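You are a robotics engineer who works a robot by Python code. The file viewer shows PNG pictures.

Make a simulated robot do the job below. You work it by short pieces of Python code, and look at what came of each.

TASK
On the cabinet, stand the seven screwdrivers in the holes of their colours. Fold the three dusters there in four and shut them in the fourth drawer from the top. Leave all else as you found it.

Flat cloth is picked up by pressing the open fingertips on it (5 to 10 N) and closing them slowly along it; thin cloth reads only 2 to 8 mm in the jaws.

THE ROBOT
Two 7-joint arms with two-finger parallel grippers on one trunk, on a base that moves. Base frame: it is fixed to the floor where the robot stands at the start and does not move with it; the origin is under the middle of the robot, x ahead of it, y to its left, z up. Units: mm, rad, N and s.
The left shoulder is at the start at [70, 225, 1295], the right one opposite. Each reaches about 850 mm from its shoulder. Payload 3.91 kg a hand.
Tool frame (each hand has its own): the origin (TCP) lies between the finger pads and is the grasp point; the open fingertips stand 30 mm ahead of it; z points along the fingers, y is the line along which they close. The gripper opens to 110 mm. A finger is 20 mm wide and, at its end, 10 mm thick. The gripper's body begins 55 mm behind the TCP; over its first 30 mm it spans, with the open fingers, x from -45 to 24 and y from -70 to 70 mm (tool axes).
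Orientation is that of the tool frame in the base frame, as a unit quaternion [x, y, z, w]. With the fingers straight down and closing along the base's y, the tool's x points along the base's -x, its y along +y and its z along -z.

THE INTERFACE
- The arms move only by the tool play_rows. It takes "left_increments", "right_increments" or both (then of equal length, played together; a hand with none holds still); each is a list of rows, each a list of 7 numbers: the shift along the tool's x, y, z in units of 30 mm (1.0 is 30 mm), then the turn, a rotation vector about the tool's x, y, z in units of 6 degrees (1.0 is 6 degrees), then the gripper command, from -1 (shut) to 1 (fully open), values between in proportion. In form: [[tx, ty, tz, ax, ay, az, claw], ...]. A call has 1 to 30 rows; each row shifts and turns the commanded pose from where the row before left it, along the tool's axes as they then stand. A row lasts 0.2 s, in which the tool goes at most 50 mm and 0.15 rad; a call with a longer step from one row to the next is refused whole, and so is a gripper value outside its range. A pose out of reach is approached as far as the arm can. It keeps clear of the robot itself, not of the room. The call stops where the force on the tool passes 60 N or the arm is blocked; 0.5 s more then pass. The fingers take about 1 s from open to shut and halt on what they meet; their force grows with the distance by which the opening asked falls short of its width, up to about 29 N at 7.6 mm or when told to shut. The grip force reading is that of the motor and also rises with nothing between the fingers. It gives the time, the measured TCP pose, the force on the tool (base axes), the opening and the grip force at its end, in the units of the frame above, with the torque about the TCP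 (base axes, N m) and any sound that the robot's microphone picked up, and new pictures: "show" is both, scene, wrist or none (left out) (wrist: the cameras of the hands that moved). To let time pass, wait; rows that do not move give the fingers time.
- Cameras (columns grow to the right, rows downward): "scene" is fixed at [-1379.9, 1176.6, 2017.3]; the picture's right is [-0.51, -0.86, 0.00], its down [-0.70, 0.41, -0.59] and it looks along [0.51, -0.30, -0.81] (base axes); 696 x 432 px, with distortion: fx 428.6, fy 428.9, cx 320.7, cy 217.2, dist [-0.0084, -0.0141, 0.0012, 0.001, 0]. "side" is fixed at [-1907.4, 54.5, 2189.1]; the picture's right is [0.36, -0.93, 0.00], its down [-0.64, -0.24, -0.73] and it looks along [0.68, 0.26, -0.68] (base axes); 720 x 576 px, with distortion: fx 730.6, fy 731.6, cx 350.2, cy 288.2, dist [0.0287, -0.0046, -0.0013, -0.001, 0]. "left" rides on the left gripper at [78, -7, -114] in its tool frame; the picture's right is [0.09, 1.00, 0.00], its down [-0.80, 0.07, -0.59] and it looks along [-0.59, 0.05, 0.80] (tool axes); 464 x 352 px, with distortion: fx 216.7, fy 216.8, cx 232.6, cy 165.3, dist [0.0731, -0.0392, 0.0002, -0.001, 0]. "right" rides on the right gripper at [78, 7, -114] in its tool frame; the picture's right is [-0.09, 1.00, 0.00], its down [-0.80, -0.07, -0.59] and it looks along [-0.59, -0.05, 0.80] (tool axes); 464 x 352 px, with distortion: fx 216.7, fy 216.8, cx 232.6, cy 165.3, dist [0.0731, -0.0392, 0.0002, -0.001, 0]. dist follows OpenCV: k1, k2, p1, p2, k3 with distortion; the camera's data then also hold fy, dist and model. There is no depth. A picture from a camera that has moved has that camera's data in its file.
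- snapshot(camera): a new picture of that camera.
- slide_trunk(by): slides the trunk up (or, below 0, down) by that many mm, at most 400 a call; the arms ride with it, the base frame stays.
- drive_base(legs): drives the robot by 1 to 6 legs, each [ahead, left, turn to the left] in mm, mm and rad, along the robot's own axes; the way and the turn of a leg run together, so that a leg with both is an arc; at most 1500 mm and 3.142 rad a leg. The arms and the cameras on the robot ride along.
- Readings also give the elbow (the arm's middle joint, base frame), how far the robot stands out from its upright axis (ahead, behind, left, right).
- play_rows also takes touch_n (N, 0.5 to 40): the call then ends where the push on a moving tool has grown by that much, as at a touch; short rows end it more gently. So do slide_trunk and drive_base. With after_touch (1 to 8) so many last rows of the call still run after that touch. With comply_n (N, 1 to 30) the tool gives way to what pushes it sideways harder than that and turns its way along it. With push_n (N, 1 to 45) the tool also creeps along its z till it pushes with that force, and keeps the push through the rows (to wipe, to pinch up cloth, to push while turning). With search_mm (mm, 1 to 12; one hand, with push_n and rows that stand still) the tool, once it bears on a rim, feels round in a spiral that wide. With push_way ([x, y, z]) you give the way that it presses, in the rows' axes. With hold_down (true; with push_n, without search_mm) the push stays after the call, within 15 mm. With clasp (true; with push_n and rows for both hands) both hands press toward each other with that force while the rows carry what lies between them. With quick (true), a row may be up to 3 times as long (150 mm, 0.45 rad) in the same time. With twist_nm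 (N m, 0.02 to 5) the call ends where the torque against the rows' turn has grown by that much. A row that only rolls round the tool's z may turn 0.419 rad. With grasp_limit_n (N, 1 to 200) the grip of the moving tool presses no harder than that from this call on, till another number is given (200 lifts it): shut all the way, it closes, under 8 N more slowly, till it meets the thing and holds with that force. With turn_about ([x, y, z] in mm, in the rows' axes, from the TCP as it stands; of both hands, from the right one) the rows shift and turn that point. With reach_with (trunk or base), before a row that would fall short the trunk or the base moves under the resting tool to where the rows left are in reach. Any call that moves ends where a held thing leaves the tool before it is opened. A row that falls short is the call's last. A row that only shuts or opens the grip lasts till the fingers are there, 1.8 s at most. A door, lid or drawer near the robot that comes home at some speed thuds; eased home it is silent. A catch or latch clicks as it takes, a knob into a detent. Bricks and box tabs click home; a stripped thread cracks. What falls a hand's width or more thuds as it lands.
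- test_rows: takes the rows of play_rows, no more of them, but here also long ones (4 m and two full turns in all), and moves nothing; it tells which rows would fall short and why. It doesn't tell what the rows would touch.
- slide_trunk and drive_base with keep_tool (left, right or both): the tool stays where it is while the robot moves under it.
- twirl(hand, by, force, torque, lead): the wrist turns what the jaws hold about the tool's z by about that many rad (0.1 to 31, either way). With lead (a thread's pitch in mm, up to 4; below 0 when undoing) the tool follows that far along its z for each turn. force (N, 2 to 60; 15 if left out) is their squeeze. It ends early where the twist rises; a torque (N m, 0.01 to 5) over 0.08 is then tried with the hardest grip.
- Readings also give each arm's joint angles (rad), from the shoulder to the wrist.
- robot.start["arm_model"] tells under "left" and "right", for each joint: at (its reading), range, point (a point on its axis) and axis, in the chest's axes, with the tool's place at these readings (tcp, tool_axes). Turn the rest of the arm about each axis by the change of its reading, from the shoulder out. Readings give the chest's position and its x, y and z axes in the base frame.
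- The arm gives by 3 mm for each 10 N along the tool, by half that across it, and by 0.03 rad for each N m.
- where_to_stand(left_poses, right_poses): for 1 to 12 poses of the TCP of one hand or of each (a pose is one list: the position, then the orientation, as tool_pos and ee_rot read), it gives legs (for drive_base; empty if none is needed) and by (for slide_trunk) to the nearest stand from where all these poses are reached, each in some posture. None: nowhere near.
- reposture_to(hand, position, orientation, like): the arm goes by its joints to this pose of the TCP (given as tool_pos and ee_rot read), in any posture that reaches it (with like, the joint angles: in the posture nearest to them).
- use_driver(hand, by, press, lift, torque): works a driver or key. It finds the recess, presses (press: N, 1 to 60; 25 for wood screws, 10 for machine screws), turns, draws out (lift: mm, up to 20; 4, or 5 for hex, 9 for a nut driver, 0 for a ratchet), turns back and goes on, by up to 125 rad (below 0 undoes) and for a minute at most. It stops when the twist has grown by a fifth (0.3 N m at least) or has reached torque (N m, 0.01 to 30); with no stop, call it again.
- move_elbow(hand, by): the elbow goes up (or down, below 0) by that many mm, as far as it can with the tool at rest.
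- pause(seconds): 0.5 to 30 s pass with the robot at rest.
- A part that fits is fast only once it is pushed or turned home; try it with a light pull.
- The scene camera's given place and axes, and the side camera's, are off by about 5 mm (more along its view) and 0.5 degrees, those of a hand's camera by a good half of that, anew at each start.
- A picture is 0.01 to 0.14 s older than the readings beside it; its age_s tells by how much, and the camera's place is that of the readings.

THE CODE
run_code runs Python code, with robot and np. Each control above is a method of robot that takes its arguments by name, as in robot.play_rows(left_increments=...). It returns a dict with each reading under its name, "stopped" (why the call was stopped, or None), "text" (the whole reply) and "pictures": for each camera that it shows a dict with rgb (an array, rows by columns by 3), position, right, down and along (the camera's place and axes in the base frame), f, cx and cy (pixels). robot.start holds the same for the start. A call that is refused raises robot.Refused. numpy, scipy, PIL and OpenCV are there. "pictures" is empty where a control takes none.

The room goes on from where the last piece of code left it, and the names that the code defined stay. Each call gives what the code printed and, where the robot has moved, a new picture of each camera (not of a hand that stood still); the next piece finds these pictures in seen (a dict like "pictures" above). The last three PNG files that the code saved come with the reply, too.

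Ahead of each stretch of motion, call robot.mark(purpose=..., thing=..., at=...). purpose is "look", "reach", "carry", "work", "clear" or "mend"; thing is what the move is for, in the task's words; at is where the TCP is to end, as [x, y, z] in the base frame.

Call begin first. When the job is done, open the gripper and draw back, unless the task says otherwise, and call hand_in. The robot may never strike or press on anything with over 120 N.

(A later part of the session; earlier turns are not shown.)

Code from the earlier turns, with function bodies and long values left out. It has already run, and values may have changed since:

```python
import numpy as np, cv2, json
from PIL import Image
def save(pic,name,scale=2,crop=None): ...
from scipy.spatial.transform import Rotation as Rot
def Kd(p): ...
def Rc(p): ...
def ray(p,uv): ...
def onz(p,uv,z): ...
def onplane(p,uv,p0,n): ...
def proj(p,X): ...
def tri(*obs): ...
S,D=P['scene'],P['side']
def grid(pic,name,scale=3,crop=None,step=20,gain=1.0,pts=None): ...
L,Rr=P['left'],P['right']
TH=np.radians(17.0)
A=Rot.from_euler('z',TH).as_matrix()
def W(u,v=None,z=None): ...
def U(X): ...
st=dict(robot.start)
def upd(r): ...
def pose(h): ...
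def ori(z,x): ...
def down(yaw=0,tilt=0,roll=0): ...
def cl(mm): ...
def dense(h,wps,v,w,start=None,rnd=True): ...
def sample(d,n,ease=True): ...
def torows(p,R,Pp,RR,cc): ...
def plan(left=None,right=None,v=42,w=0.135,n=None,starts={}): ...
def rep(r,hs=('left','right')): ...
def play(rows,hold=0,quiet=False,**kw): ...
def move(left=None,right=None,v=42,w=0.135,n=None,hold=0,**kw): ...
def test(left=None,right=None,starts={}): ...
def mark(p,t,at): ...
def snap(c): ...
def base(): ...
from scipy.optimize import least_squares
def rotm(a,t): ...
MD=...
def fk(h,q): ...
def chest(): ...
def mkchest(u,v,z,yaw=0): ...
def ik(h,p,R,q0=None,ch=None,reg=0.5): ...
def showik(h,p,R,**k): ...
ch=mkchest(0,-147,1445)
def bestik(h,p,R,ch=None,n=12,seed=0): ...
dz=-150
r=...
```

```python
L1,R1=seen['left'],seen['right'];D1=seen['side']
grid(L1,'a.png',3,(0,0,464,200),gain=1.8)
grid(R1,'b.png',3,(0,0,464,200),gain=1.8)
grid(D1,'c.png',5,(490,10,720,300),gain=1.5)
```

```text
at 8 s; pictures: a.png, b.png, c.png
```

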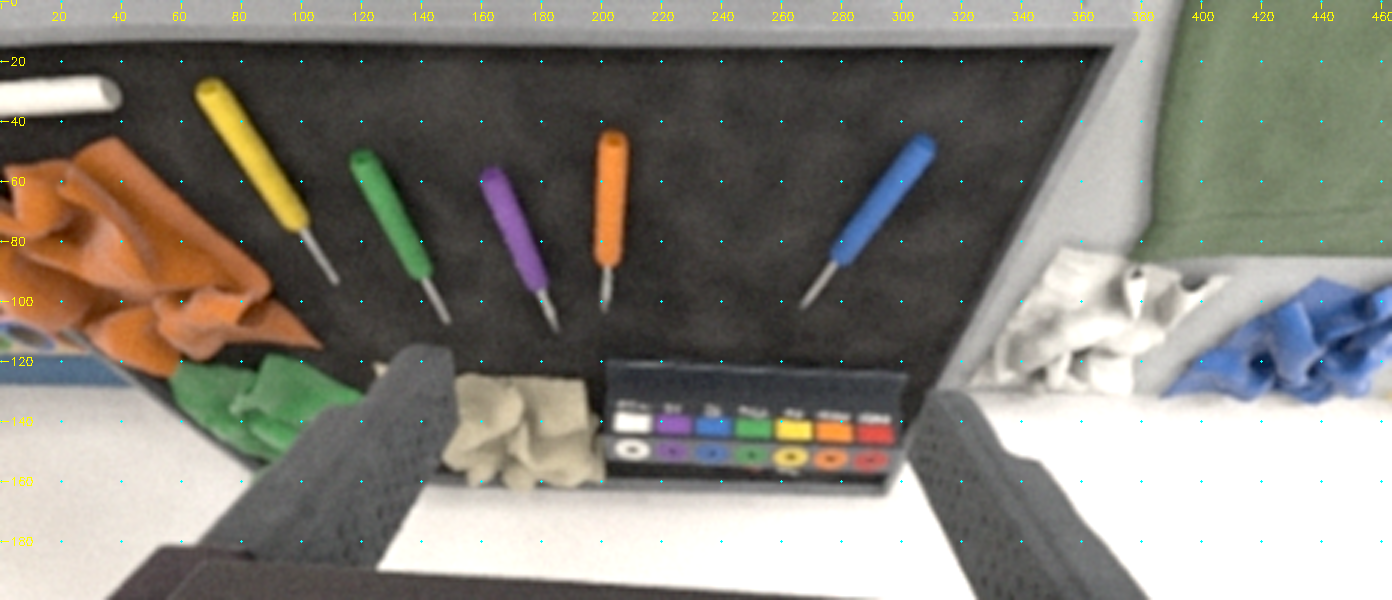

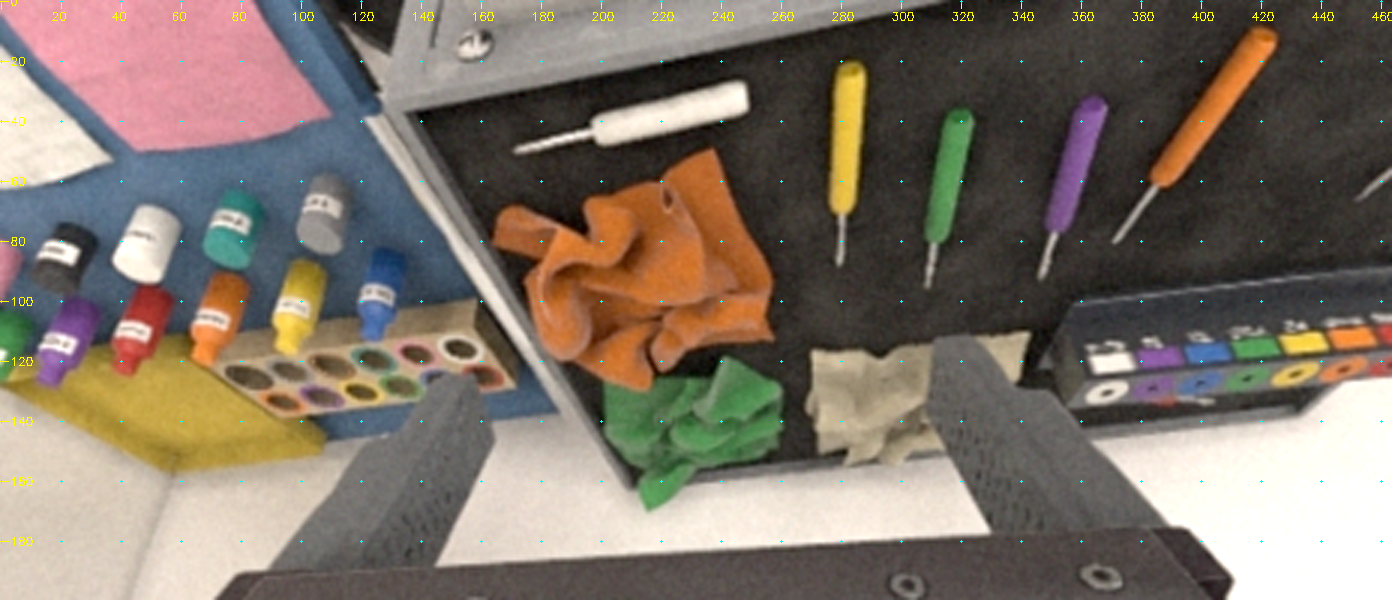

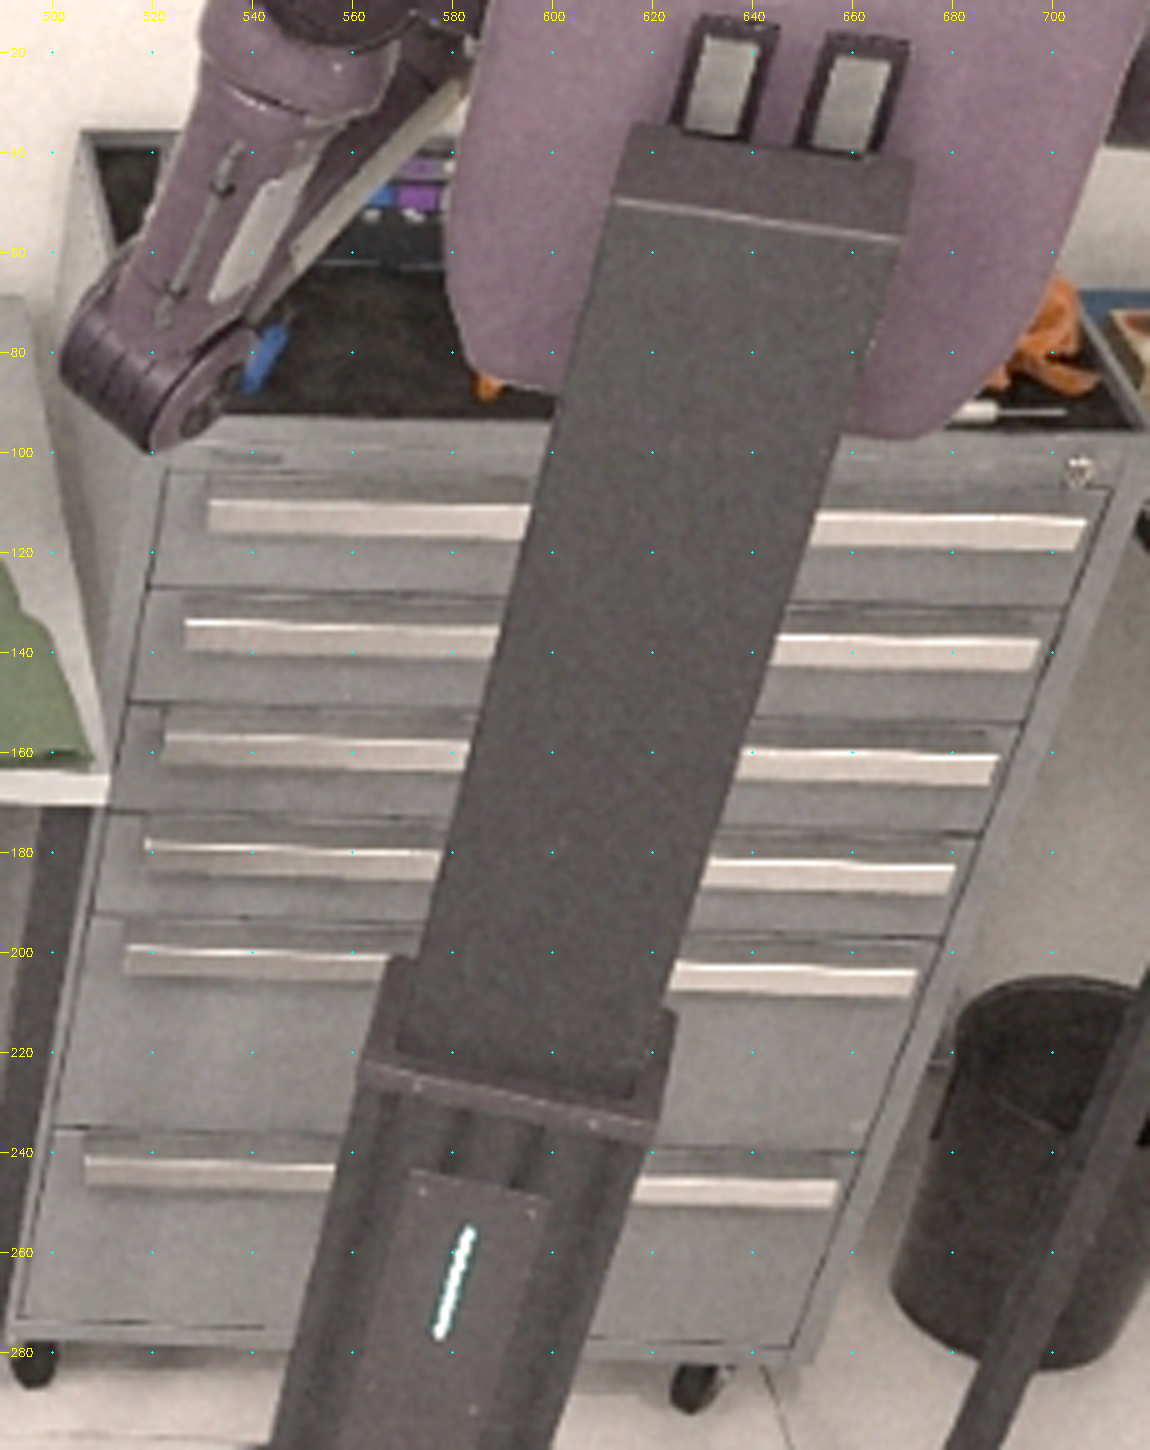

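```python
def T2(name,*o):
    X,e=tri(*o);print(name,U(X),np.round(e,1));return U(X)
for n,a,b in [('yel tip',(112.3,94),(279.3,88)),('yel neck',(99.5,75),(280,70)),('grn tip',(149,107.3),(308.7,95.7)),('grn neck',(140.5,92),(311.5,80)),('pur tip',(185.5,110),(346.7,93)),('pur neck',(179.5,95.5),(351.5,76.5)),('org tip',(201,103.5),(370.7,80.7)),('org neck',(202,88),(385,60.5)),('blue tip',(266.5,102.3),(451,66.5)),
 ('hole w',(210,149.3),(368.3,129.7)),('hole p',(223.5,150),(383.5,128.3)),('hole b',(237,150.6),(399.3,126.8)),('hole g',(250,151.2),(415,125.3)),('hole y',(263,151.7),(431,123.8)),('hole o',(276.3,152.3),(447,122.3)),
 ('rack base R',(202,119.5),(356.5,100.5)),('rack top R',(199.5,144.5),(362,126)),('redbit',(251,156.5),(388,133.7)),('redtip',(266,157),(404,133.3)),('org duster',(37,45.5),(237,49)),('org duster2',(106.5,115.5),(257,113)),('beige',(194,126),(342.5,110))]:
    T2(n,(L1,a),(R1,b))
for z in (965,975): 
    print(z,[U(onz(L1,q,z)) for q in[(378,9),(296,164.5),(0,14)]],[U(onz(R1,q,z)) for q in[(127,36),(209,163),(436,138)]])
T2('rim FL',(L1,(378,10)),(D1,(520,94)));T2('rim BL',(L1,(296,164.5)),(D1,(506,36)));T2('rim FR',(R1,(127,36)),(D1,(718,96)))
```

```text
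yel tip [ 663.8 -252.7  973.2] [1.3 1.3]
yel neck [ 619.2 -252.7  973.2] [0.2 0.2]
grn tip [ 698.3 -191.6  973.8] [1.4 1.4]
grn neck [ 655.5 -192.6  974. ] [0.9 0.9]
pur tip [ 707.5 -114.7  972.2] [0.2 0.2]
pur neck [ 665.2 -118.   971.4] [0.1 0.1]
org tip [685.3 -77.3 971.5] [0.7 0.7]
org neck [643.  -69.2 970.6] [1.3 1.3]
blue tip [680.8  60.1 969.7] [0.3 0.3]
hole w [ 778.4  -63.7 1025.9] [2. 2.]
hole p [ 782.   -31.5 1024.8] [1.8 1.8]
hole b [ 784.5    1.  1024.2] [1.5 1.5]
hole g [ 786.    32.4 1024.2] [1.3 1.3]
hole y [ 786.9   63.7 1024.4] [1. 1.]
hole o [ 788.7   95.8 1024.2] [0.8 0.8]
rack base R [742.6 -83.8 967.9] [0.6 0.6]
rack top R [ 755.   -85.  1028.6] [1.5 1.5]
redbit [895.8  41.4 975.2] [3. 3.]
redtip [908.1  87.3 970.7] [1.1 1.1]
org duster [ 564.1 -323.2  972.5] [0.3 0.3]
org duster2 [ 732.  -301.5  972. ] [2.1 2.1]
beige [ 766.2 -106.6  969.9] [0.4 0.4]
965 [array([509. , 186.3, 965. ]), array([964.3, 190.6, 965. ]), array([ 517.7, -348.5,  965. ])] [array([ 516.8, -486.8,  965. ]), array([ 958.7, -478.7,  965. ]), array([965.1, 199.9, 965. ])]
975 [array([503.7, 180.9, 975. ]), array([945.1, 185.1, 975. ]), array([ 512.1, -337.7,  975. ])] [array([ 511.1, -481.3,  975. ]), array([ 939.9, -473.4,  975. ]), array([946.1, 184.9, 975. ])]
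rim FL [509.2 186.4 969.6] [1.9 1.9]
rim BL [975.8 194.2 963.2] [3.8 3.8]
rim FR [ 504.  -467.3  988. ] [6.3 6.3]
at 8 s; pictures: none, as the robot has not moved
```

```python
def ortho(p,z,box=(480,1000,-520,220),s=1.6,gain=1.8,step=50,name=None,pts=None,raw=False):
    u0,u1,v0,v1=box
    us=np.arange(u1,u0,-1/s);vs=np.arange(v1,v0,-1/s)
    VV,UU=np.meshgrid(vs,us);X=W(np.stack([UU.ravel(),VV.ravel(),np.full(UU.size,z)],1))
    c=(X-np.array(p['position']))@Rc(p);K,d=Kd(p)
    x=c[:,0]/c[:,2];y=c[:,1]/c[:,2];r2=x*x+y*y
    k=1+d[0]*r2+d[1]*r2**2+d[4]*r2**3
    xd=x*k+2*d[2]*x*y+d[3]*(r2+2*x*x);yd=y*k+d[2]*(r2+2*y*y)+2*d[3]*x*y
    mx=K[0,0]*xd+K[0,2];my=K[1,1]*yd+K[1,2];bad=(c[:,2]<=0)|(r2>2.3);mx[bad]=-10
    im=cv2.remap(np.asarray(p['rgb']),mx.reshape(UU.shape).astype(np.float32),my.reshape(UU.shape).astype(np.float32),cv2.INTER_CUBIC)
    if raw: return im,UU,VV
    im=np.ascontiguousarray((255*np.clip(im*gain/255.,0,1)**0.8).astype(np.uint8))
    for u in range(int(np.ceil(u0/step)*step),int(u1),step):
        yy=int((u1-u)*s);cv2.putText(im,str(u),(2,yy+4),0,0.4,(255,255,0),1)
        for v in range(int(np.ceil(v0/step)*step),int(v1),step):
            cv2.drawMarker(im,(int((v1-v)*s),yy),(0,255,255),cv2.MARKER_CROSS,5,1)
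    for v in range(int(np.ceil(v0/step)*step),int(v1),step): cv2.putText(im,str(v),(int((v1-v)*s)-14,12),0,0.4,(255,255,0),1)
    if pts is not None:
        for q in pts: cv2.drawMarker(im,(int((v1-q[1])*s),int((u1-q[0])*s)),(255,0,255),cv2.MARKER_TILTED_CROSS,9,1)
    if name: Image.fromarray(im).save(name)
    return im
ortho(L1,971,name='a.png');ortho(R1,971,name='b.png')
Image.fromarray(np.vstack([ortho(L1,1025,(720,850,-110,170),4,step=20),ortho(R1,1025,(720,850,-110,170),4,step=20)])).save('c.png')
```

```text
at 8 s; pictures: a.png, b.png, c.png
```

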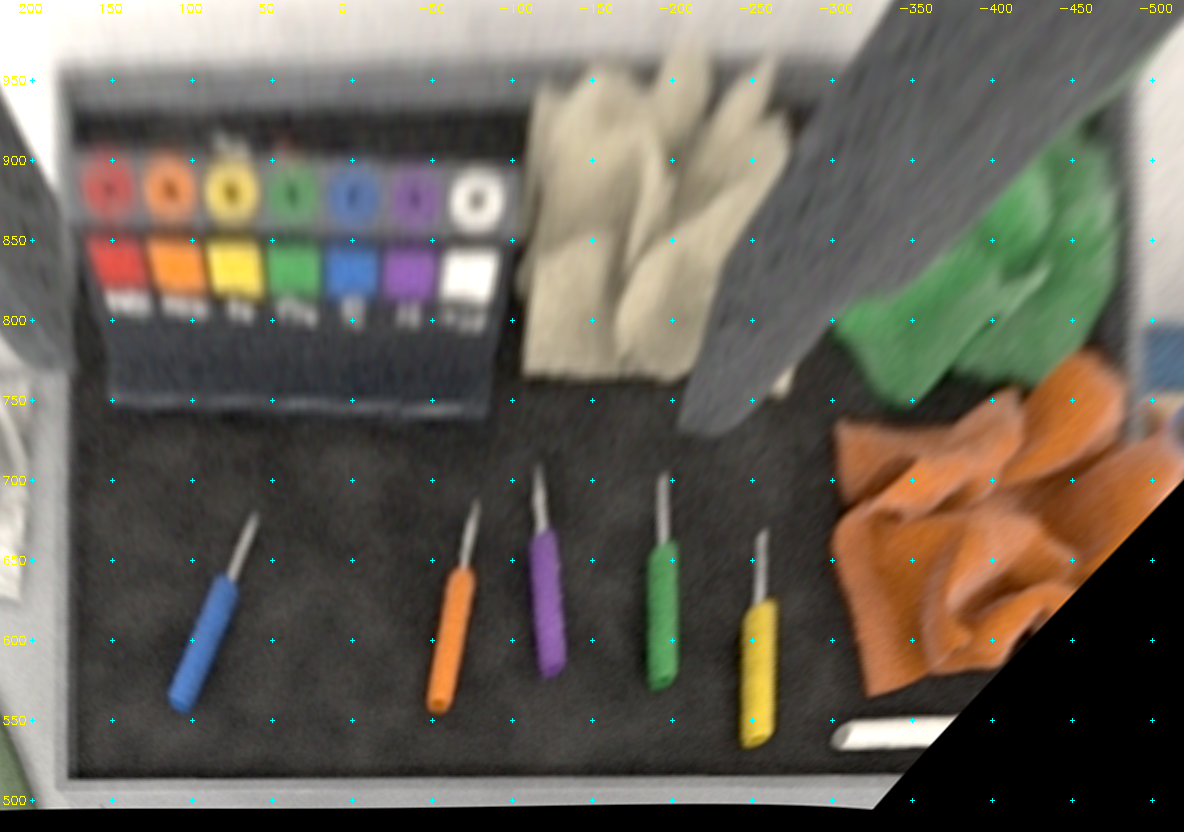

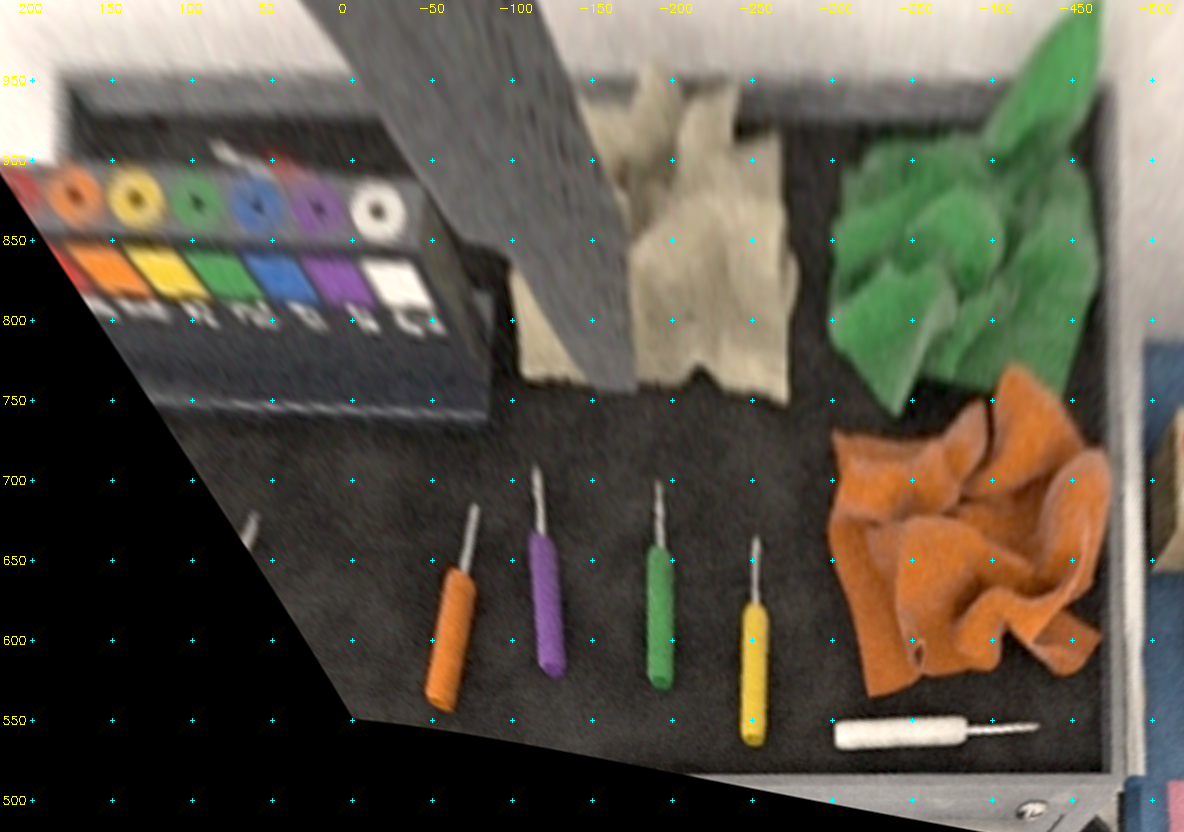

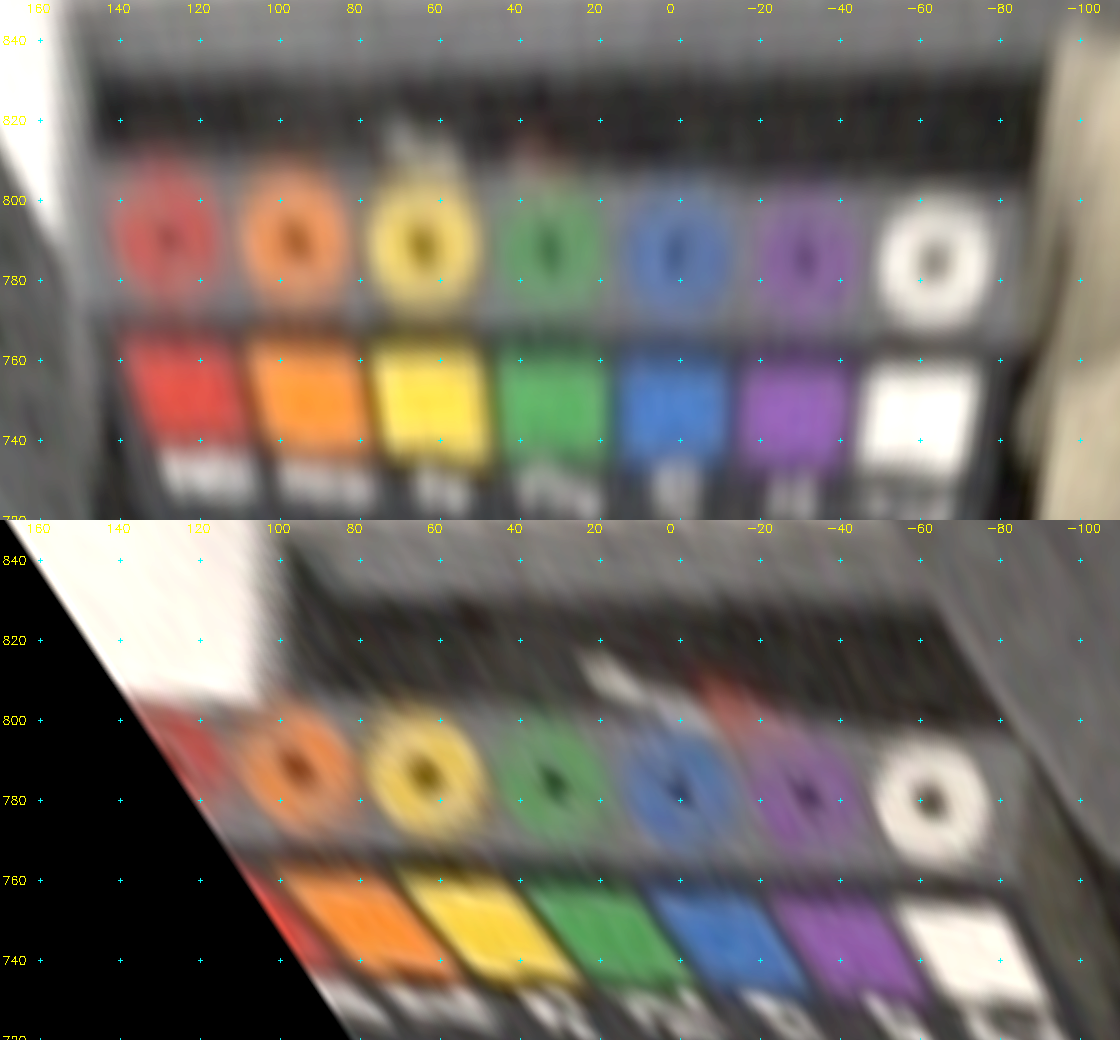

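```python
def azv(az): return np.array([np.cos(np.radians(az)),np.sin(np.radians(az)),0.])
ZZ=np.array([0,0,1.])
def slant(az,t,camtop):
    "tool z leans t deg from straight down toward azimuth az; camera on the upper (True) or lower side"
    z=azv(az)*np.sin(np.radians(t))-ZZ*np.cos(np.radians(t))
    x=azv(az)*np.cos(np.radians(t))+ZZ*np.sin(np.radians(t))
    return ori(z,x if camtop else -x)
def tcp(pt,R,d=24): return W(pt)-R.apply([0,0,d])
jobs={'red':((878,0,971),slant(75,25,False)),'redins':((790,128,1085),slant(45,65,True)),
'org':((590,-60,971),slant(-11,45,True)),'orgins':((789,96,1085),slant(60,45,False)),
'yel':((565,-252,971),slant(0,45,True)),'blue':((585,98,971),slant(-22,45,True)),'white':((542,-330,971),slant(-88,45,True)),'wins':((783,-64,1085),slant(60,45,False))}
for b in [(190,-110,1445),(190,-110,1350),(190,-60,1400)]:
    print(b)
    for k,(pt,R) in jobs.items():
        print(' ',k,end=' ');bestik('right',tcp(pt,R),R,ch=mkchest(*b),n=5)
T2('rtable corner',(R1,(126,32)),(D1,(712,68)))
```

```text
(190, -110, 1445)
  red right [1.04, -0.38, 0.23, 0.13, -0.0, -0.87, -1.13] err 34.9 margin 0.00 elb [ 510. -228. 1321.] wr [ 812. -100. 1173.]
  redins right [1.0, 0.02, -1.62, 1.13, 0.02, -0.42, -1.94] err 0.0 margin 0.41 elb [ 510. -323. 1282.] wr [ 653.   -9. 1175.]
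  org right [0.77, 0.16, -1.7, 1.61, -0.63, -1.59, -0.67] err 0.0 margin 0.40 elb [ 464. -363. 1228.] wr [ 441.  -31. 1122.]
  orgins right [1.07, 0.0, -1.3, 1.01, -0.68, -0.31, 1.08] err 0.0 margin 0.39 elb [ 523. -317. 1305.] wr [ 713.  -35. 1236.]
  yel right [0.47, 0.86, -1.8, 2.04, 1.01, -1.0, -2.34] err 0.1 margin 0.43 elb [ 351. -549. 1255.] wr [ 414. -252. 1122.]
  blue right [0.65, -0.38, -1.72, 0.98, 0.03, -1.6, -1.18] err 11.2 margin 0.00 elb [ 419. -205. 1227.] wr [ 444.  140. 1127.]
  white right [0.23, 0.56, -1.03, 1.79, 0.0, -1.99, -0.71] err 16.5 margin 0.00 elb [ 327. -480. 1191.] wr [ 530. -191. 1121.]
  wins right [0.94, 0.46, -1.15, 1.41, -0.78, -0.25, 1.02] err 0.0 margin 0.66 elb [ 487. -452. 1289.] wr [ 707. -195. 1236.]
(190, -110, 1350)
  red right [1.2, -0.38, 0.21, 0.11, -0.09, -1.07, -0.98] err 8.8 margin 0.00 elb [ 526. -228. 1267.] wr [ 844.  -91. 1166.]
  redins right [1.15, 0.09, -1.53, 1.35, -0.18, -0.55, -1.8] err 0.0 margin 0.48 elb [ 533. -344. 1229.] wr [ 653.   -9. 1175.]
  org right [0.76, 0.25, -1.61, 1.89, -0.11, -1.77, -1.28] err 0.0 margin 0.21 elb [ 460. -391. 1135.] wr [ 441.  -31. 1122.]
  orgins right [1.16, 0.02, -1.14, 1.14, -0.9, -0.4, 1.18] err 0.1 margin 0.40 elb [ 536. -322. 1237.] wr [ 713.  -35. 1236.]
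  yel right [1.42, 0.7, -2.16, 2.34, -1.03, -1.33, -0.11] err 0.2 margin 0.15 elb [ 493. -517. 1304.] wr [ 414. -252. 1122.]
  blue right [0.72, -0.38, -1.6, 1.18, -0.02, -1.83, -1.24] err 0.2 margin 0.00 elb [ 437. -205. 1147.] wr [ 445.  154. 1122.]
  white right [0.13, 0.71, -0.86, 2.13, 0.0, -1.99, -0.82] err 56.6 margin 0.00 elb [ 301. -519. 1116.] wr [ 508. -223. 1118.]
  wins right [1.17, 0.51, -1.2, 1.54, -0.92, -0.21, 1.28] err 0.0 margin 0.53 elb [ 509. -467. 1251.] wr [ 707. -195. 1236.]
(190, -60, 1400)
  red right [1.11, -0.32, 0.29, 0.14, -0.01, -1.04, -1.18] err 7.9 margin 0.06 elb [ 523. -196. 1292.] wr [ 844.  -90. 1166.]
  redins right [1.07, 0.23, -1.58, 1.4, -0.06, -0.48, -1.88] err 0.0 margin 0.61 elb [ 518. -333. 1257.] wr [ 653.   -9. 1175.]
  org right [0.77, 0.39, -1.66, 1.89, -0.4, -1.65, -0.95] err 0.0 margin 0.34 elb [ 455. -380. 1194.] wr [ 441.  -31. 1122.]
  orgins right [1.03, 0.15, -1.11, 1.23, -0.85, -0.39, 1.07] err 0.0 margin 0.53 elb [ 519. -313. 1253.] wr [ 713.  -35. 1236.]
  yel right [0.44, 1.12, -1.69, 2.23, 0.85, -0.96, -2.27] err 0.0 margin 0.26 elb [ 320. -546. 1264.] wr [ 414. -252. 1122.]
  blue right [0.69, -0.22, -1.65, 1.29, -0.06, -1.77, -1.14] err 0.1 margin 0.17 elb [ 441. -202. 1177.] wr [ 445.  155. 1122.]
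  white right [0.12, 0.72, -0.86, 1.99, 0.0, -1.99, -0.82] err 21.1 margin 0.00 elb [ 299. -471. 1167.] wr [ 526. -195. 1122.]
  wins right [0.92, 0.57, -0.99, 1.52, -0.94, -0.24, 1.04] err 0.0 margin 0.50 elb [ 473. -434. 1251.] wr [ 707. -195. 1236.]
rtable corner [ 423.6 -385.3 1125.3] [11.6 11.6]
at 8 s; pictures: none, as the robot has not moved
```

```python
jobs['white']=((542,-330,971),slant(-88,20,True));jobs['wins']=((783,-64,1085),slant(50,70,False))
for b in [(185,-90,1445,20),(185,-90,1400,15)]:
    print(b)
    for k,(pt,R) in jobs.items():
        print(' ',k,end=' ');bestik('right',tcp(pt,R),R,ch=mkchest(*b),n=5)
    for pt,R in [((660,200,1150),slant(-50,25,False)),((690,190,1130),slant(-60,25,False)),((640,120,1200),slant(-20,25,False))]:
        print('  obs',end=' ');bestik('left',W(pt),R,ch=mkchest(*b),n=3)
print(robot.where_to_stand.__doc__)
```

```text
(185, -90, 1445, 20)
  red right [0.87, 0.12, -0.1, 0.47, -0.86, -0.87, -0.17] err 0.0 margin 0.42 elb [ 563. -228. 1268.] wr [ 854.  -87. 1165.]
  redins right [0.94, 0.57, -1.56, 1.54, 0.16, -0.57, -1.91] err 0.0 margin 0.95 elb [ 576. -341. 1291.] wr [ 653.   -9. 1175.]
  org right [0.69, 0.57, -1.66, 1.88, -0.31, -1.69, -0.77] err 0.0 margin 0.29 elb [ 531. -357. 1240.] wr [ 441.  -31. 1122.]
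  orgins right [0.66, 0.45, -0.74, 1.47, -0.79, -0.58, 0.95] err 0.0 margin 0.66 elb [ 536. -328. 1236.] wr [ 713.  -35. 1236.]
  yel right [-0.7, 0.82, -0.65, 2.17, 0.97, -0.66, -2.59] err 0.2 margin 0.33 elb [ 281. -520. 1272.] wr [ 414. -252. 1122.]
  blue right [0.65, -0.02, -1.53, 1.29, -0.04, -1.8, -1.0] err 0.0 margin 0.19 elb [ 488. -193. 1207.] wr [ 445.  155. 1122.]
  white right [-0.62, 0.35, 0.04, 2.17, 0.0, -1.69, -1.11] err 0.0 margin 0.30 elb [ 223. -427. 1205.] wr [ 539. -257. 1172.]
  wins right [0.03, 0.88, -0.52, 1.82, -0.1, -0.12, 0.78] err 0.0 margin 0.68 elb [ 425. -482. 1247.] wr [ 654. -218. 1158.]
  obs left [0.4, -0.2, -0.08, 1.65, 0.68, -1.94, -1.71] err 0.1 margin 0.04 elb [ 318.  133. 1183.] wr [ 608.  261. 1322.]
  obs left [0.51, -0.24, -0.05, 1.43, 0.77, -1.91, -1.96] err 0.1 margin 0.08 elb [ 347.  132. 1201.] wr [ 650.  259. 1302.]
  obs left [0.29, -0.09, -0.44, 1.96, 0.53, -1.87, -0.72] err 0.1 margin 0.12 elb [ 280.  147. 1165.] wr [ 565.  147. 1372.]
(185, -90, 1400, 15)
  red right [0.93, 0.01, -0.04, 0.49, -0.85, -1.02, -0.21] err 0.0 margin 0.39 elb [ 554. -228. 1237.] wr [ 855.  -87. 1165.]
  redins right [1.03, 0.49, -1.53, 1.57, 0.01, -0.6, -1.86] err 0.0 margin 0.87 elb [ 568. -349. 1260.] wr [ 653.   -9. 1175.]
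  org right [0.71, 0.53, -1.63, 1.96, -0.18, -1.75, -1.0] err 0.0 margin 0.24 elb [ 513. -376. 1196.] wr [ 441.  -31. 1122.]
  orgins right [0.83, 0.38, -0.84, 1.44, -0.89, -0.57, 1.08] err 0.0 margin 0.56 elb [ 545. -328. 1218.] wr [ 713.  -35. 1236.]
  yel right [-0.5, 0.95, -0.84, 2.29, 1.08, -0.8, -2.67] err 0.1 margin 0.20 elb [ 294. -538. 1230.] wr [ 414. -252. 1122.]
  blue right [0.69, -0.07, -1.53, 1.35, -0.02, -1.86, -1.1] err 0.1 margin 0.13 elb [ 482. -201. 1171.] wr [ 445.  155. 1122.]
  white right [-0.51, 0.39, -0.03, 2.25, 0.02, -1.84, -1.17] err 0.1 margin 0.14 elb [ 224. -430. 1148.] wr [ 539. -257. 1172.]
  wins right [0.14, 0.79, -0.48, 1.86, -0.29, -0.21, 0.77] err 0.0 margin 0.63 elb [ 408. -477. 1187.] wr [ 654. -218. 1158.]
  obs left [0.39, -0.35, 0.22, 1.84, 0.02, -1.99, -1.27] err 9.1 margin 0.00 elb [ 340.   83. 1146.] wr [ 604.  257. 1317.]
  obs left [0.49, -0.33, 0.23, 1.64, 0.07, -1.99, -1.45] err 2.1 margin 0.00 elb [ 363.   94. 1158.] wr [ 649.  259. 1301.]
  obs left [0.29, -0.16, -0.24, 2.08, 0.15, -1.99, -0.48] err 0.6 margin 0.00 elb [ 306.  120. 1123.] wr [ 564.  147. 1372.]
None
at 8 s; pictures: none, as the robot has not moved
```

```python
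def leg(u,v,yaw):
    x,y,h=st['robot x, y, heading'];d=(W(u,v,0)-[x,y,0])[:2];th=TH+np.radians(yaw)-h
    a=-(h+th/2);k=1 if abs(th)<1e-4 else (th/2)/np.sin(th/2)
    return [float(k*(d[0]*np.cos(a)-d[1]*np.sin(a))),float(k*(d[0]*np.sin(a)+d[1]*np.cos(a))),float(th)]
print(leg(185,-90,20))
mark('reach','red screwdriver',W(735,-76,1235))
r=upd(robot.drive_base(legs=[leg(185,-90,20)]));rep(r);print(base())
L2,R2=snap('left'),snap('right')
grid(R2,'a.png',3,(0,0,464,200),gain=1.8)
ortho(R2,971,(660,1000,-400,220),2,name='b.png')
```

```text
[184.48227976960285, -94.5380335386686, 0.6447718232379019]
t=10.7 stop=None
 left: U=[ 548.8  190.2 1228. ] z=[0.38, 0.24, -0.89] x=[-0.76, -0.47, -0.45] F=[ 0.8  2.2 -1.2] open=109.8 grip=0.1 q=[0.18, 0.27, -0.46, 2.34, 0.06, -2.02, 0.64] elb=[ 216.  239. 1161.]
 right: U=[ 737.   -73.6 1235.4] z=[0.39, 0.24, -0.89] x=[-0.76, -0.47, -0.46] F=[-0.3 -0.4 -0.8] open=109.8 grip=0.0 q=[1.47, 0.91, -1.33, 1.99, -1.42, -0.35, 2.38] elb=[ 593. -419. 1429.] 
  
(array([184.8, -88.4]), np.float64(19.955777785938096))
at 11 s; pictures: scene, right, left, side, a.png, b.png
```

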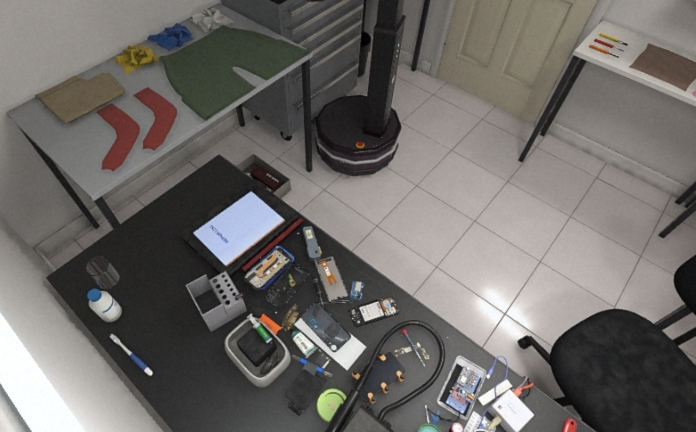

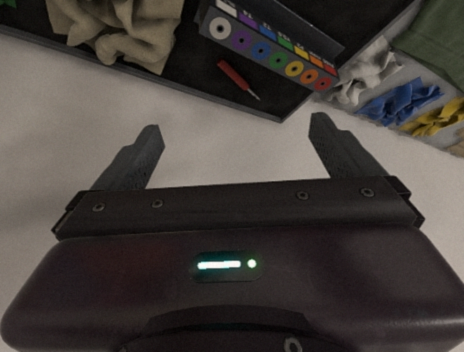

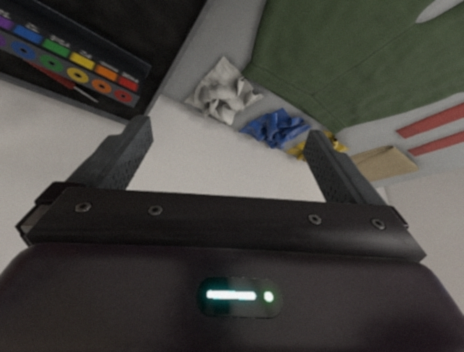

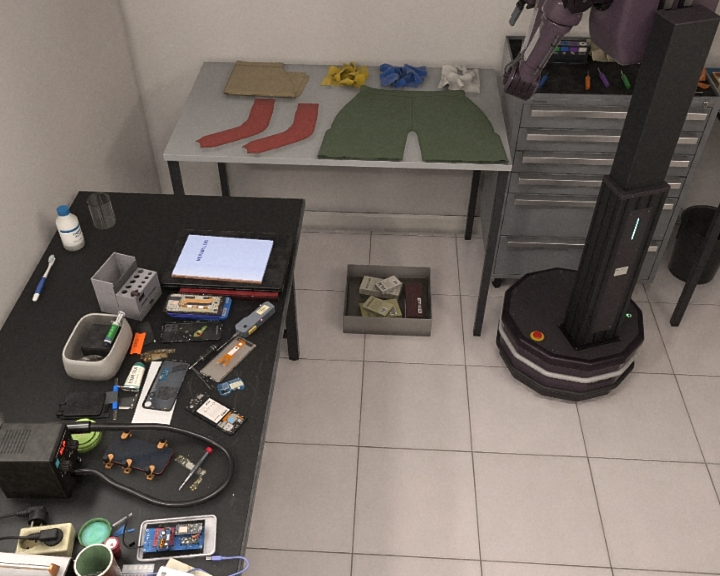

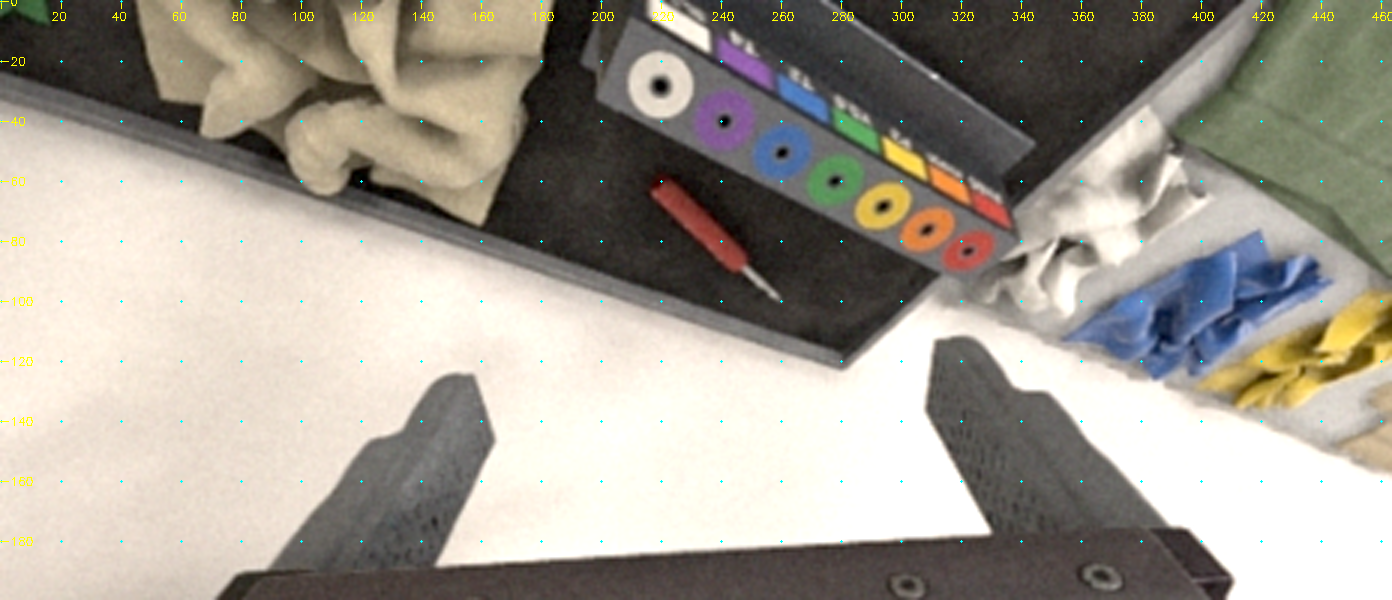

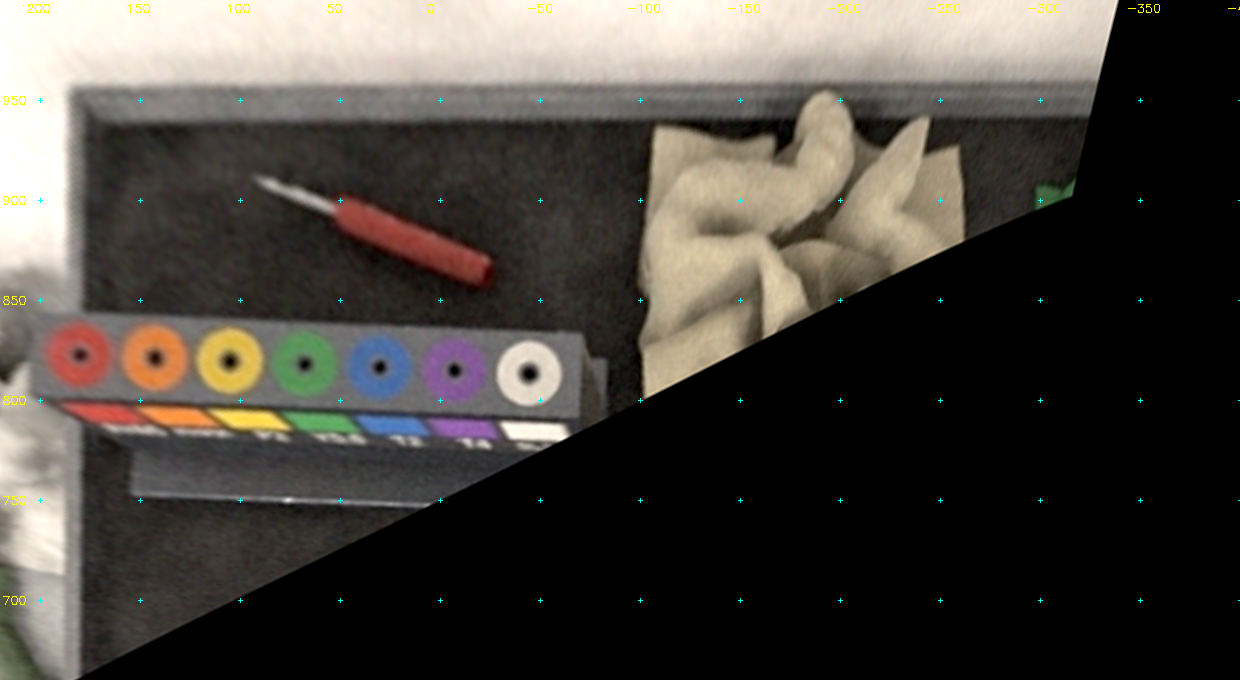

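```python
names=['red','orange','yellow','green','blue','purple','white']
H0=np.array([[791-1.2*i,128-32*i,1024.] for i in range(7)])
def findhole(p,g,z=1024,rad=7):
    g=np.array(g,float)
    for it in range(2):
        im,UU,VV=ortho(p,z,(g[0]-16,g[0]+16,g[1]-16,g[1]+16),4,raw=True)
        b=cv2.GaussianBlur(im.astype(float).max(2),(0,0),3)
        rr=np.hypot(UU-g[0],VV-g[1])
        if it==0:
            i=np.unravel_index(np.argmin(np.where(rr<rad,b,1e9)),b.shape);g=np.array([UU[i],VV[i],z])
        else:
            ring=np.median(b[(rr>7)&(rr<9.5)]);w=np.clip(ring-b-0.3*(ring-b[rr<3].min()),0,None)*(rr<6.5)
            g=np.array([(w*UU).sum()/w.sum(),(w*VV).sum()/w.sum(),z])
    return g
obs={}
for nm,p,idx in(('L1',L1,range(7)),('R1',R1,range(1,7)),('L2',L2,range(5)),('R2',R2,range(7))):
    hs=[findhole(p,H0[i]) for i in idx];print(nm,np.round(np.array(hs)[:,:2].T,1))
    for i,hh in zip(idx,hs): obs.setdefault(i,[]).append((p,proj(p,W(hh))))
for i in range(7): T2(names[i],*obs[i])
Image.fromarray(np.vstack([ortho(L2,1024,(740,830,-110,170),4,step=20),ortho(R2,1024,(740,830,-110,170),4,step=20)])).save('a.png')
print('wall foot',U(onz(L,(380,138),0)),U(onz(D,(400,232),0)),U(onz(S,(238,131),0)))
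print('table back',[U(onz(D,(300,62),z)) for z in(840,855)])
```

```text
L1 [[791.6 791.1 789.9 789.4 789.1 787.4 786.4]
 [128.3  96.3  64.4  32.7   0.7 -31.3 -63.9]]
R1 [[789.6 787.6 785.9 784.1 782.7 781.2]
 [ 97.3  64.9  32.8   1.2 -30.7 -61.7]]
L2 [[796.  794.9 793.7 792.4 791.2]
 [127.7  95.9  63.5  31.3  -0.9]]
R2 [[791.8 790.5 789.2 787.9 786.6 785.3 784. ]
 [130.   98.5  67.1  35.7   4.2 -27.2 -58.5]]
red [ 790.7  127.8 1026.2] [1.4 1.6 0.3]
orange [ 789.4   96.3 1025.8] [0.8 1.5 2.  0.5]
yellow [ 787.8   64.6 1026. ] [0.8 1.8 2.1 1. ]
green [ 786.4   32.9 1026.1] [0.5 2.2 2.  1.3]
blue [ 784.8    1.3 1026.5] [0.6 2.6 2.  1.5]
purple [ 783.8  -29.8 1025.2] [1.5 1.8 2. ]
white [ 781.8  -61.4 1025.9] [1.9 2.  2.4]
wall foot [946.2 693.1   0. ] [954.5 559.8   0. ] [921.  286.9   0. ]
table back [array([ 966.1, 1003.4,  840. ]), array([935.2, 999. , 855. ])]
at 11 s; pictures: a.png
```

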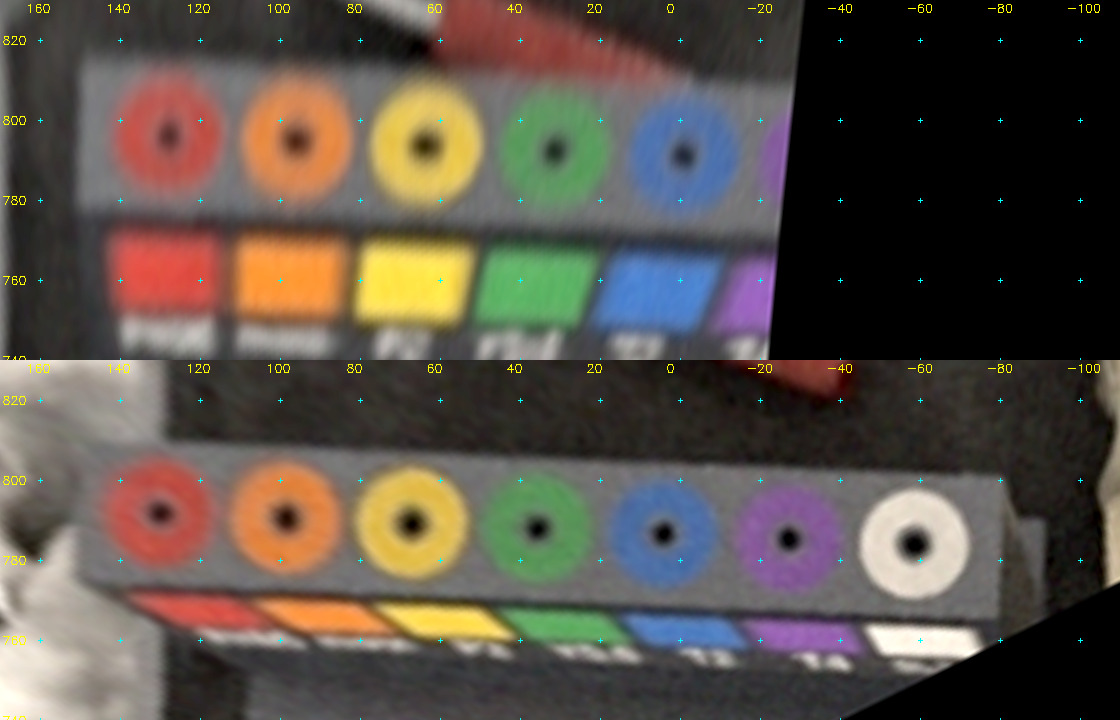

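```python
# nominal hand-eye from the readings
def handeye(p,h,r=None):
    pos,R=pose(h) if r is None else (np.array(r[h+'_tool_pos']),Rot.from_quat(r[h+'_ee_rot']))
    return R.inv().apply(np.array(p['position'])-pos),R.as_matrix().T@Rc(p)
HE={'left':handeye(L2,'left'),'right':handeye(R2,'right')};print(HE)
def camat(h,pos,R):
    t,M=HE[h];M2=R.as_matrix()@M;p=dict(L2);p.pop('rgb')
    p.update(position=pos+R.apply(t),right=M2[:,0],down=M2[:,1],along=M2[:,2]);return p
rs=np.random.RandomState(1);c,C=chest();res=[]
qL=np.array(st['left_joint angles']);rng=MD['left']['rng']
pts=W(np.array([[791,128,1026],[782,-61,1026],[791,128,1090],[782,-61,1090]]))
for i in range(30000):
    q=np.array([rs.uniform(0,1.3),rs.uniform(-.2,.9),rs.uniform(-1.2,.6),rs.uniform(.9,2.2),rs.uniform(-1.1,1.1),rs.uniform(-1.8,-.3),rs.uniform(-2.5,2.5)])
    a,b,jp,_=fk('left',q);pos=C@a+c;u=U(pos)
    if not(600<u[0]<800 and 250<u[1]<360 and 1060<u[2]<1250):continue
    R=Rot.from_matrix(C@b);p=camat('left',pos,R);uv=proj(p,pts)
    if ((pts-p['position'])@p['along']).min()<50 or uv[:,0].min()<30 or uv[:,0].max()>434 or uv[:,1].min()<12 or uv[:,1].max()>112:continue
    cu=U(p['position']);j=U(jp@C.T+c)
    if j[5][1]<260 or cu[1]<220: continue
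    res.append((np.linalg.norm(cu-[786,30,1030])+60*(R*pose('left')[1].inv()).magnitude(),q,u,R,cu,uv,j))
res.sort(key=lambda x:x[0])
for s,q,u,R,cu,uv,j in res[:8]:
    Rm=A.T@R.as_matrix();print(round(s),np.round(q,2).tolist(),u,'z',np.round(Rm[:,2],2).tolist(),'x',np.round(Rm[:,0],2).tolist(),'cam',cu,uv.round().tolist(),j[3].round(),j[5].round())
```

```text
{'left': (array([  78.5,   -6.5, -113.2]), array([[ 0.1, -0.8, -0.6],
       [ 1. ,  0.1,  0.1],
       [ 0. , -0.6,  0.8]])), 'right': (array([  78.5,    6.6, -114.2]), array([[-0.1, -0.8, -0.6],
       [ 1. , -0.1, -0.1],
       [ 0. , -0.6,  0.8]]))}
561 [0.1, 0.44, 0.04, 1.78, -1.05, -0.41, -2.31] [ 648.   268.5 1126.1] z [0.78, -0.33, -0.54] x [0.57, 0.02, 0.82] cam [ 606.7  313.3 1249.8] [[285.0, 80.0], [385.0, 85.0], [313.0, 41.0], [426.0, 55.0]] [ 178.  284. 1176.] [ 500.  331. 1228.]
at 11 s; pictures: none, as the robot has not moved
```

```python
def view(h,pos,R):
    p=camat(h,pos,R);print('    cam',U(p['position']),proj(p,pts).round().tolist())
for pt,az,t,rl in [((690,250,1120),-30,35,0),((700,250,1110),-40,40,0),((720,260,1110),-45,40,0),((700,260,1110),-20,40,0),((700,260,1110),-30,45,0),((720,270,1100),-30,45,0)]:
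    R=slant(az,t,False);print(pt,az,t,end=' ');showik('left',W(pt),R,q0=np.array([.3,.4,-.2,1.7,0,-1.3,-.8]));view('left',W(pt),R)
    test(left=[(W(pt),R)])
```

```text
(690, 250, 1120) -30 35 left [0.57, -0.38, 0.7, 1.45, -1.45, -1.6, 0.03] err 6.3 margin 0.00 elb [ 367.  111. 1213.] wr [ 597.  301. 1273.]
    cam [ 574.8  309.  1167.8] [[189.0, 130.0], [95.0, 145.0], [184.0, 174.0], [85.0, 182.0]]
left hand would fall short: row 1, 2, 3, 4, 5, 6 (row 1: the arm would meet the robot's body; short by 4.0 mm and 0.017 rad; another posture of the arm reaches the last pose; with reach_with the robot looks for a place from which the rows are in reach)
(700, 250, 1110) -40 40 left [0.75, 0.66, -0.69, 1.4, -1.15, -0.21, 0.77] err 0.0 margin 0.30 elb [ 286.  373. 1277.] wr [ 606.  328. 1256.]
    cam [ 594.   330.4 1146.3] [[203.0, 127.0], [124.0, 145.0], [199.0, 172.0], [118.0, 179.0]]
left hand would fall short: row 2, 3, 4, 5, 6, 7 (row 2: the arm would meet the robot's body; short by 33.0 mm and 0.209 rad; another posture of the arm reaches the last pose; with reach_with the robot looks for a place from which the rows are in reach)
(720, 260, 1110) -45 40 left [0.89, 0.63, -0.8, 1.22, -1.16, -0.09, 0.67] err 0.0 margin 0.28 elb [ 315.  372. 1297.] wr [ 634.  346. 1256.]
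    cam [ 621.4  349.4 1146.3] [[197.0, 125.0], [128.0, 146.0], [193.0, 171.0], [121.0, 180.0]]
left hand would fall short: row 1, 2, 3, 4, 5, 6, 7 (row 1: the arm would meet the robot's body; short by 3.0 mm and 0.017 rad; another posture of the arm reaches the last pose; with reach_with the robot looks for a place from which the rows are in reach)
(700, 260, 1110) -20 40 left [0.43, 0.36, -0.15, 1.53, -1.2, -0.76, 0.76] err 0.0 margin 0.24 elb [ 271.  291. 1196.] wr [ 585.  302. 1256.]
    cam [ 572.9  299.3 1146.3] [[157.0, 117.0], [39.0, 123.0], [150.0, 166.0], [27.0, 166.0]]
left hand would fall short: row 2, 3, 4, 5 (row 2: the arm would meet the robot's body; short by 51.0 mm and 0.244 rad; another posture of the arm reaches the last pose; with reach_with the robot looks for a place from which the rows are in reach)
(700, 260, 1110) -30 45 left [0.51, 0.56, -0.37, 1.49, -1.11, -0.4, 0.73] err 0.0 margin 0.33 elb [ 259.  341. 1229.] wr [ 584.  327. 1244.]
    cam [ 579.3  322.1 1134.6] [[178.0, 112.0], [84.0, 123.0], [173.0, 160.0], [77.0, 161.0]]
left hand would fall short: row 2, 3, 4, 5, 6 (row 2: the arm would meet the robot's body; short by 41.0 mm and 0.209 rad; another posture of the arm reaches the last pose; with reach_with the robot looks for a place from which the rows are in reach)
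(720, 270, 1100) -30 45 left [0.53, 0.44, -0.26, 1.35, -1.15, -0.48, 0.58] err 0.0 margin 0.29 elb [ 281.  317. 1218.] wr [ 604.  337. 1234.]
    cam [ 599.3  332.1 1124.6] [[160.0, 115.0], [65.0, 126.0], [154.0, 165.0], [58.0, 166.0]]
left hand would fall short: row 2, 3, 4, 5, 6 (row 2: the arm would meet the robot's body; short by 44.0 mm and 0.209 rad; another posture of the arm reaches the last pose; with reach_with the robot looks for a place from which the rows are in reach)
at 11 s; pictures: scene, side
```

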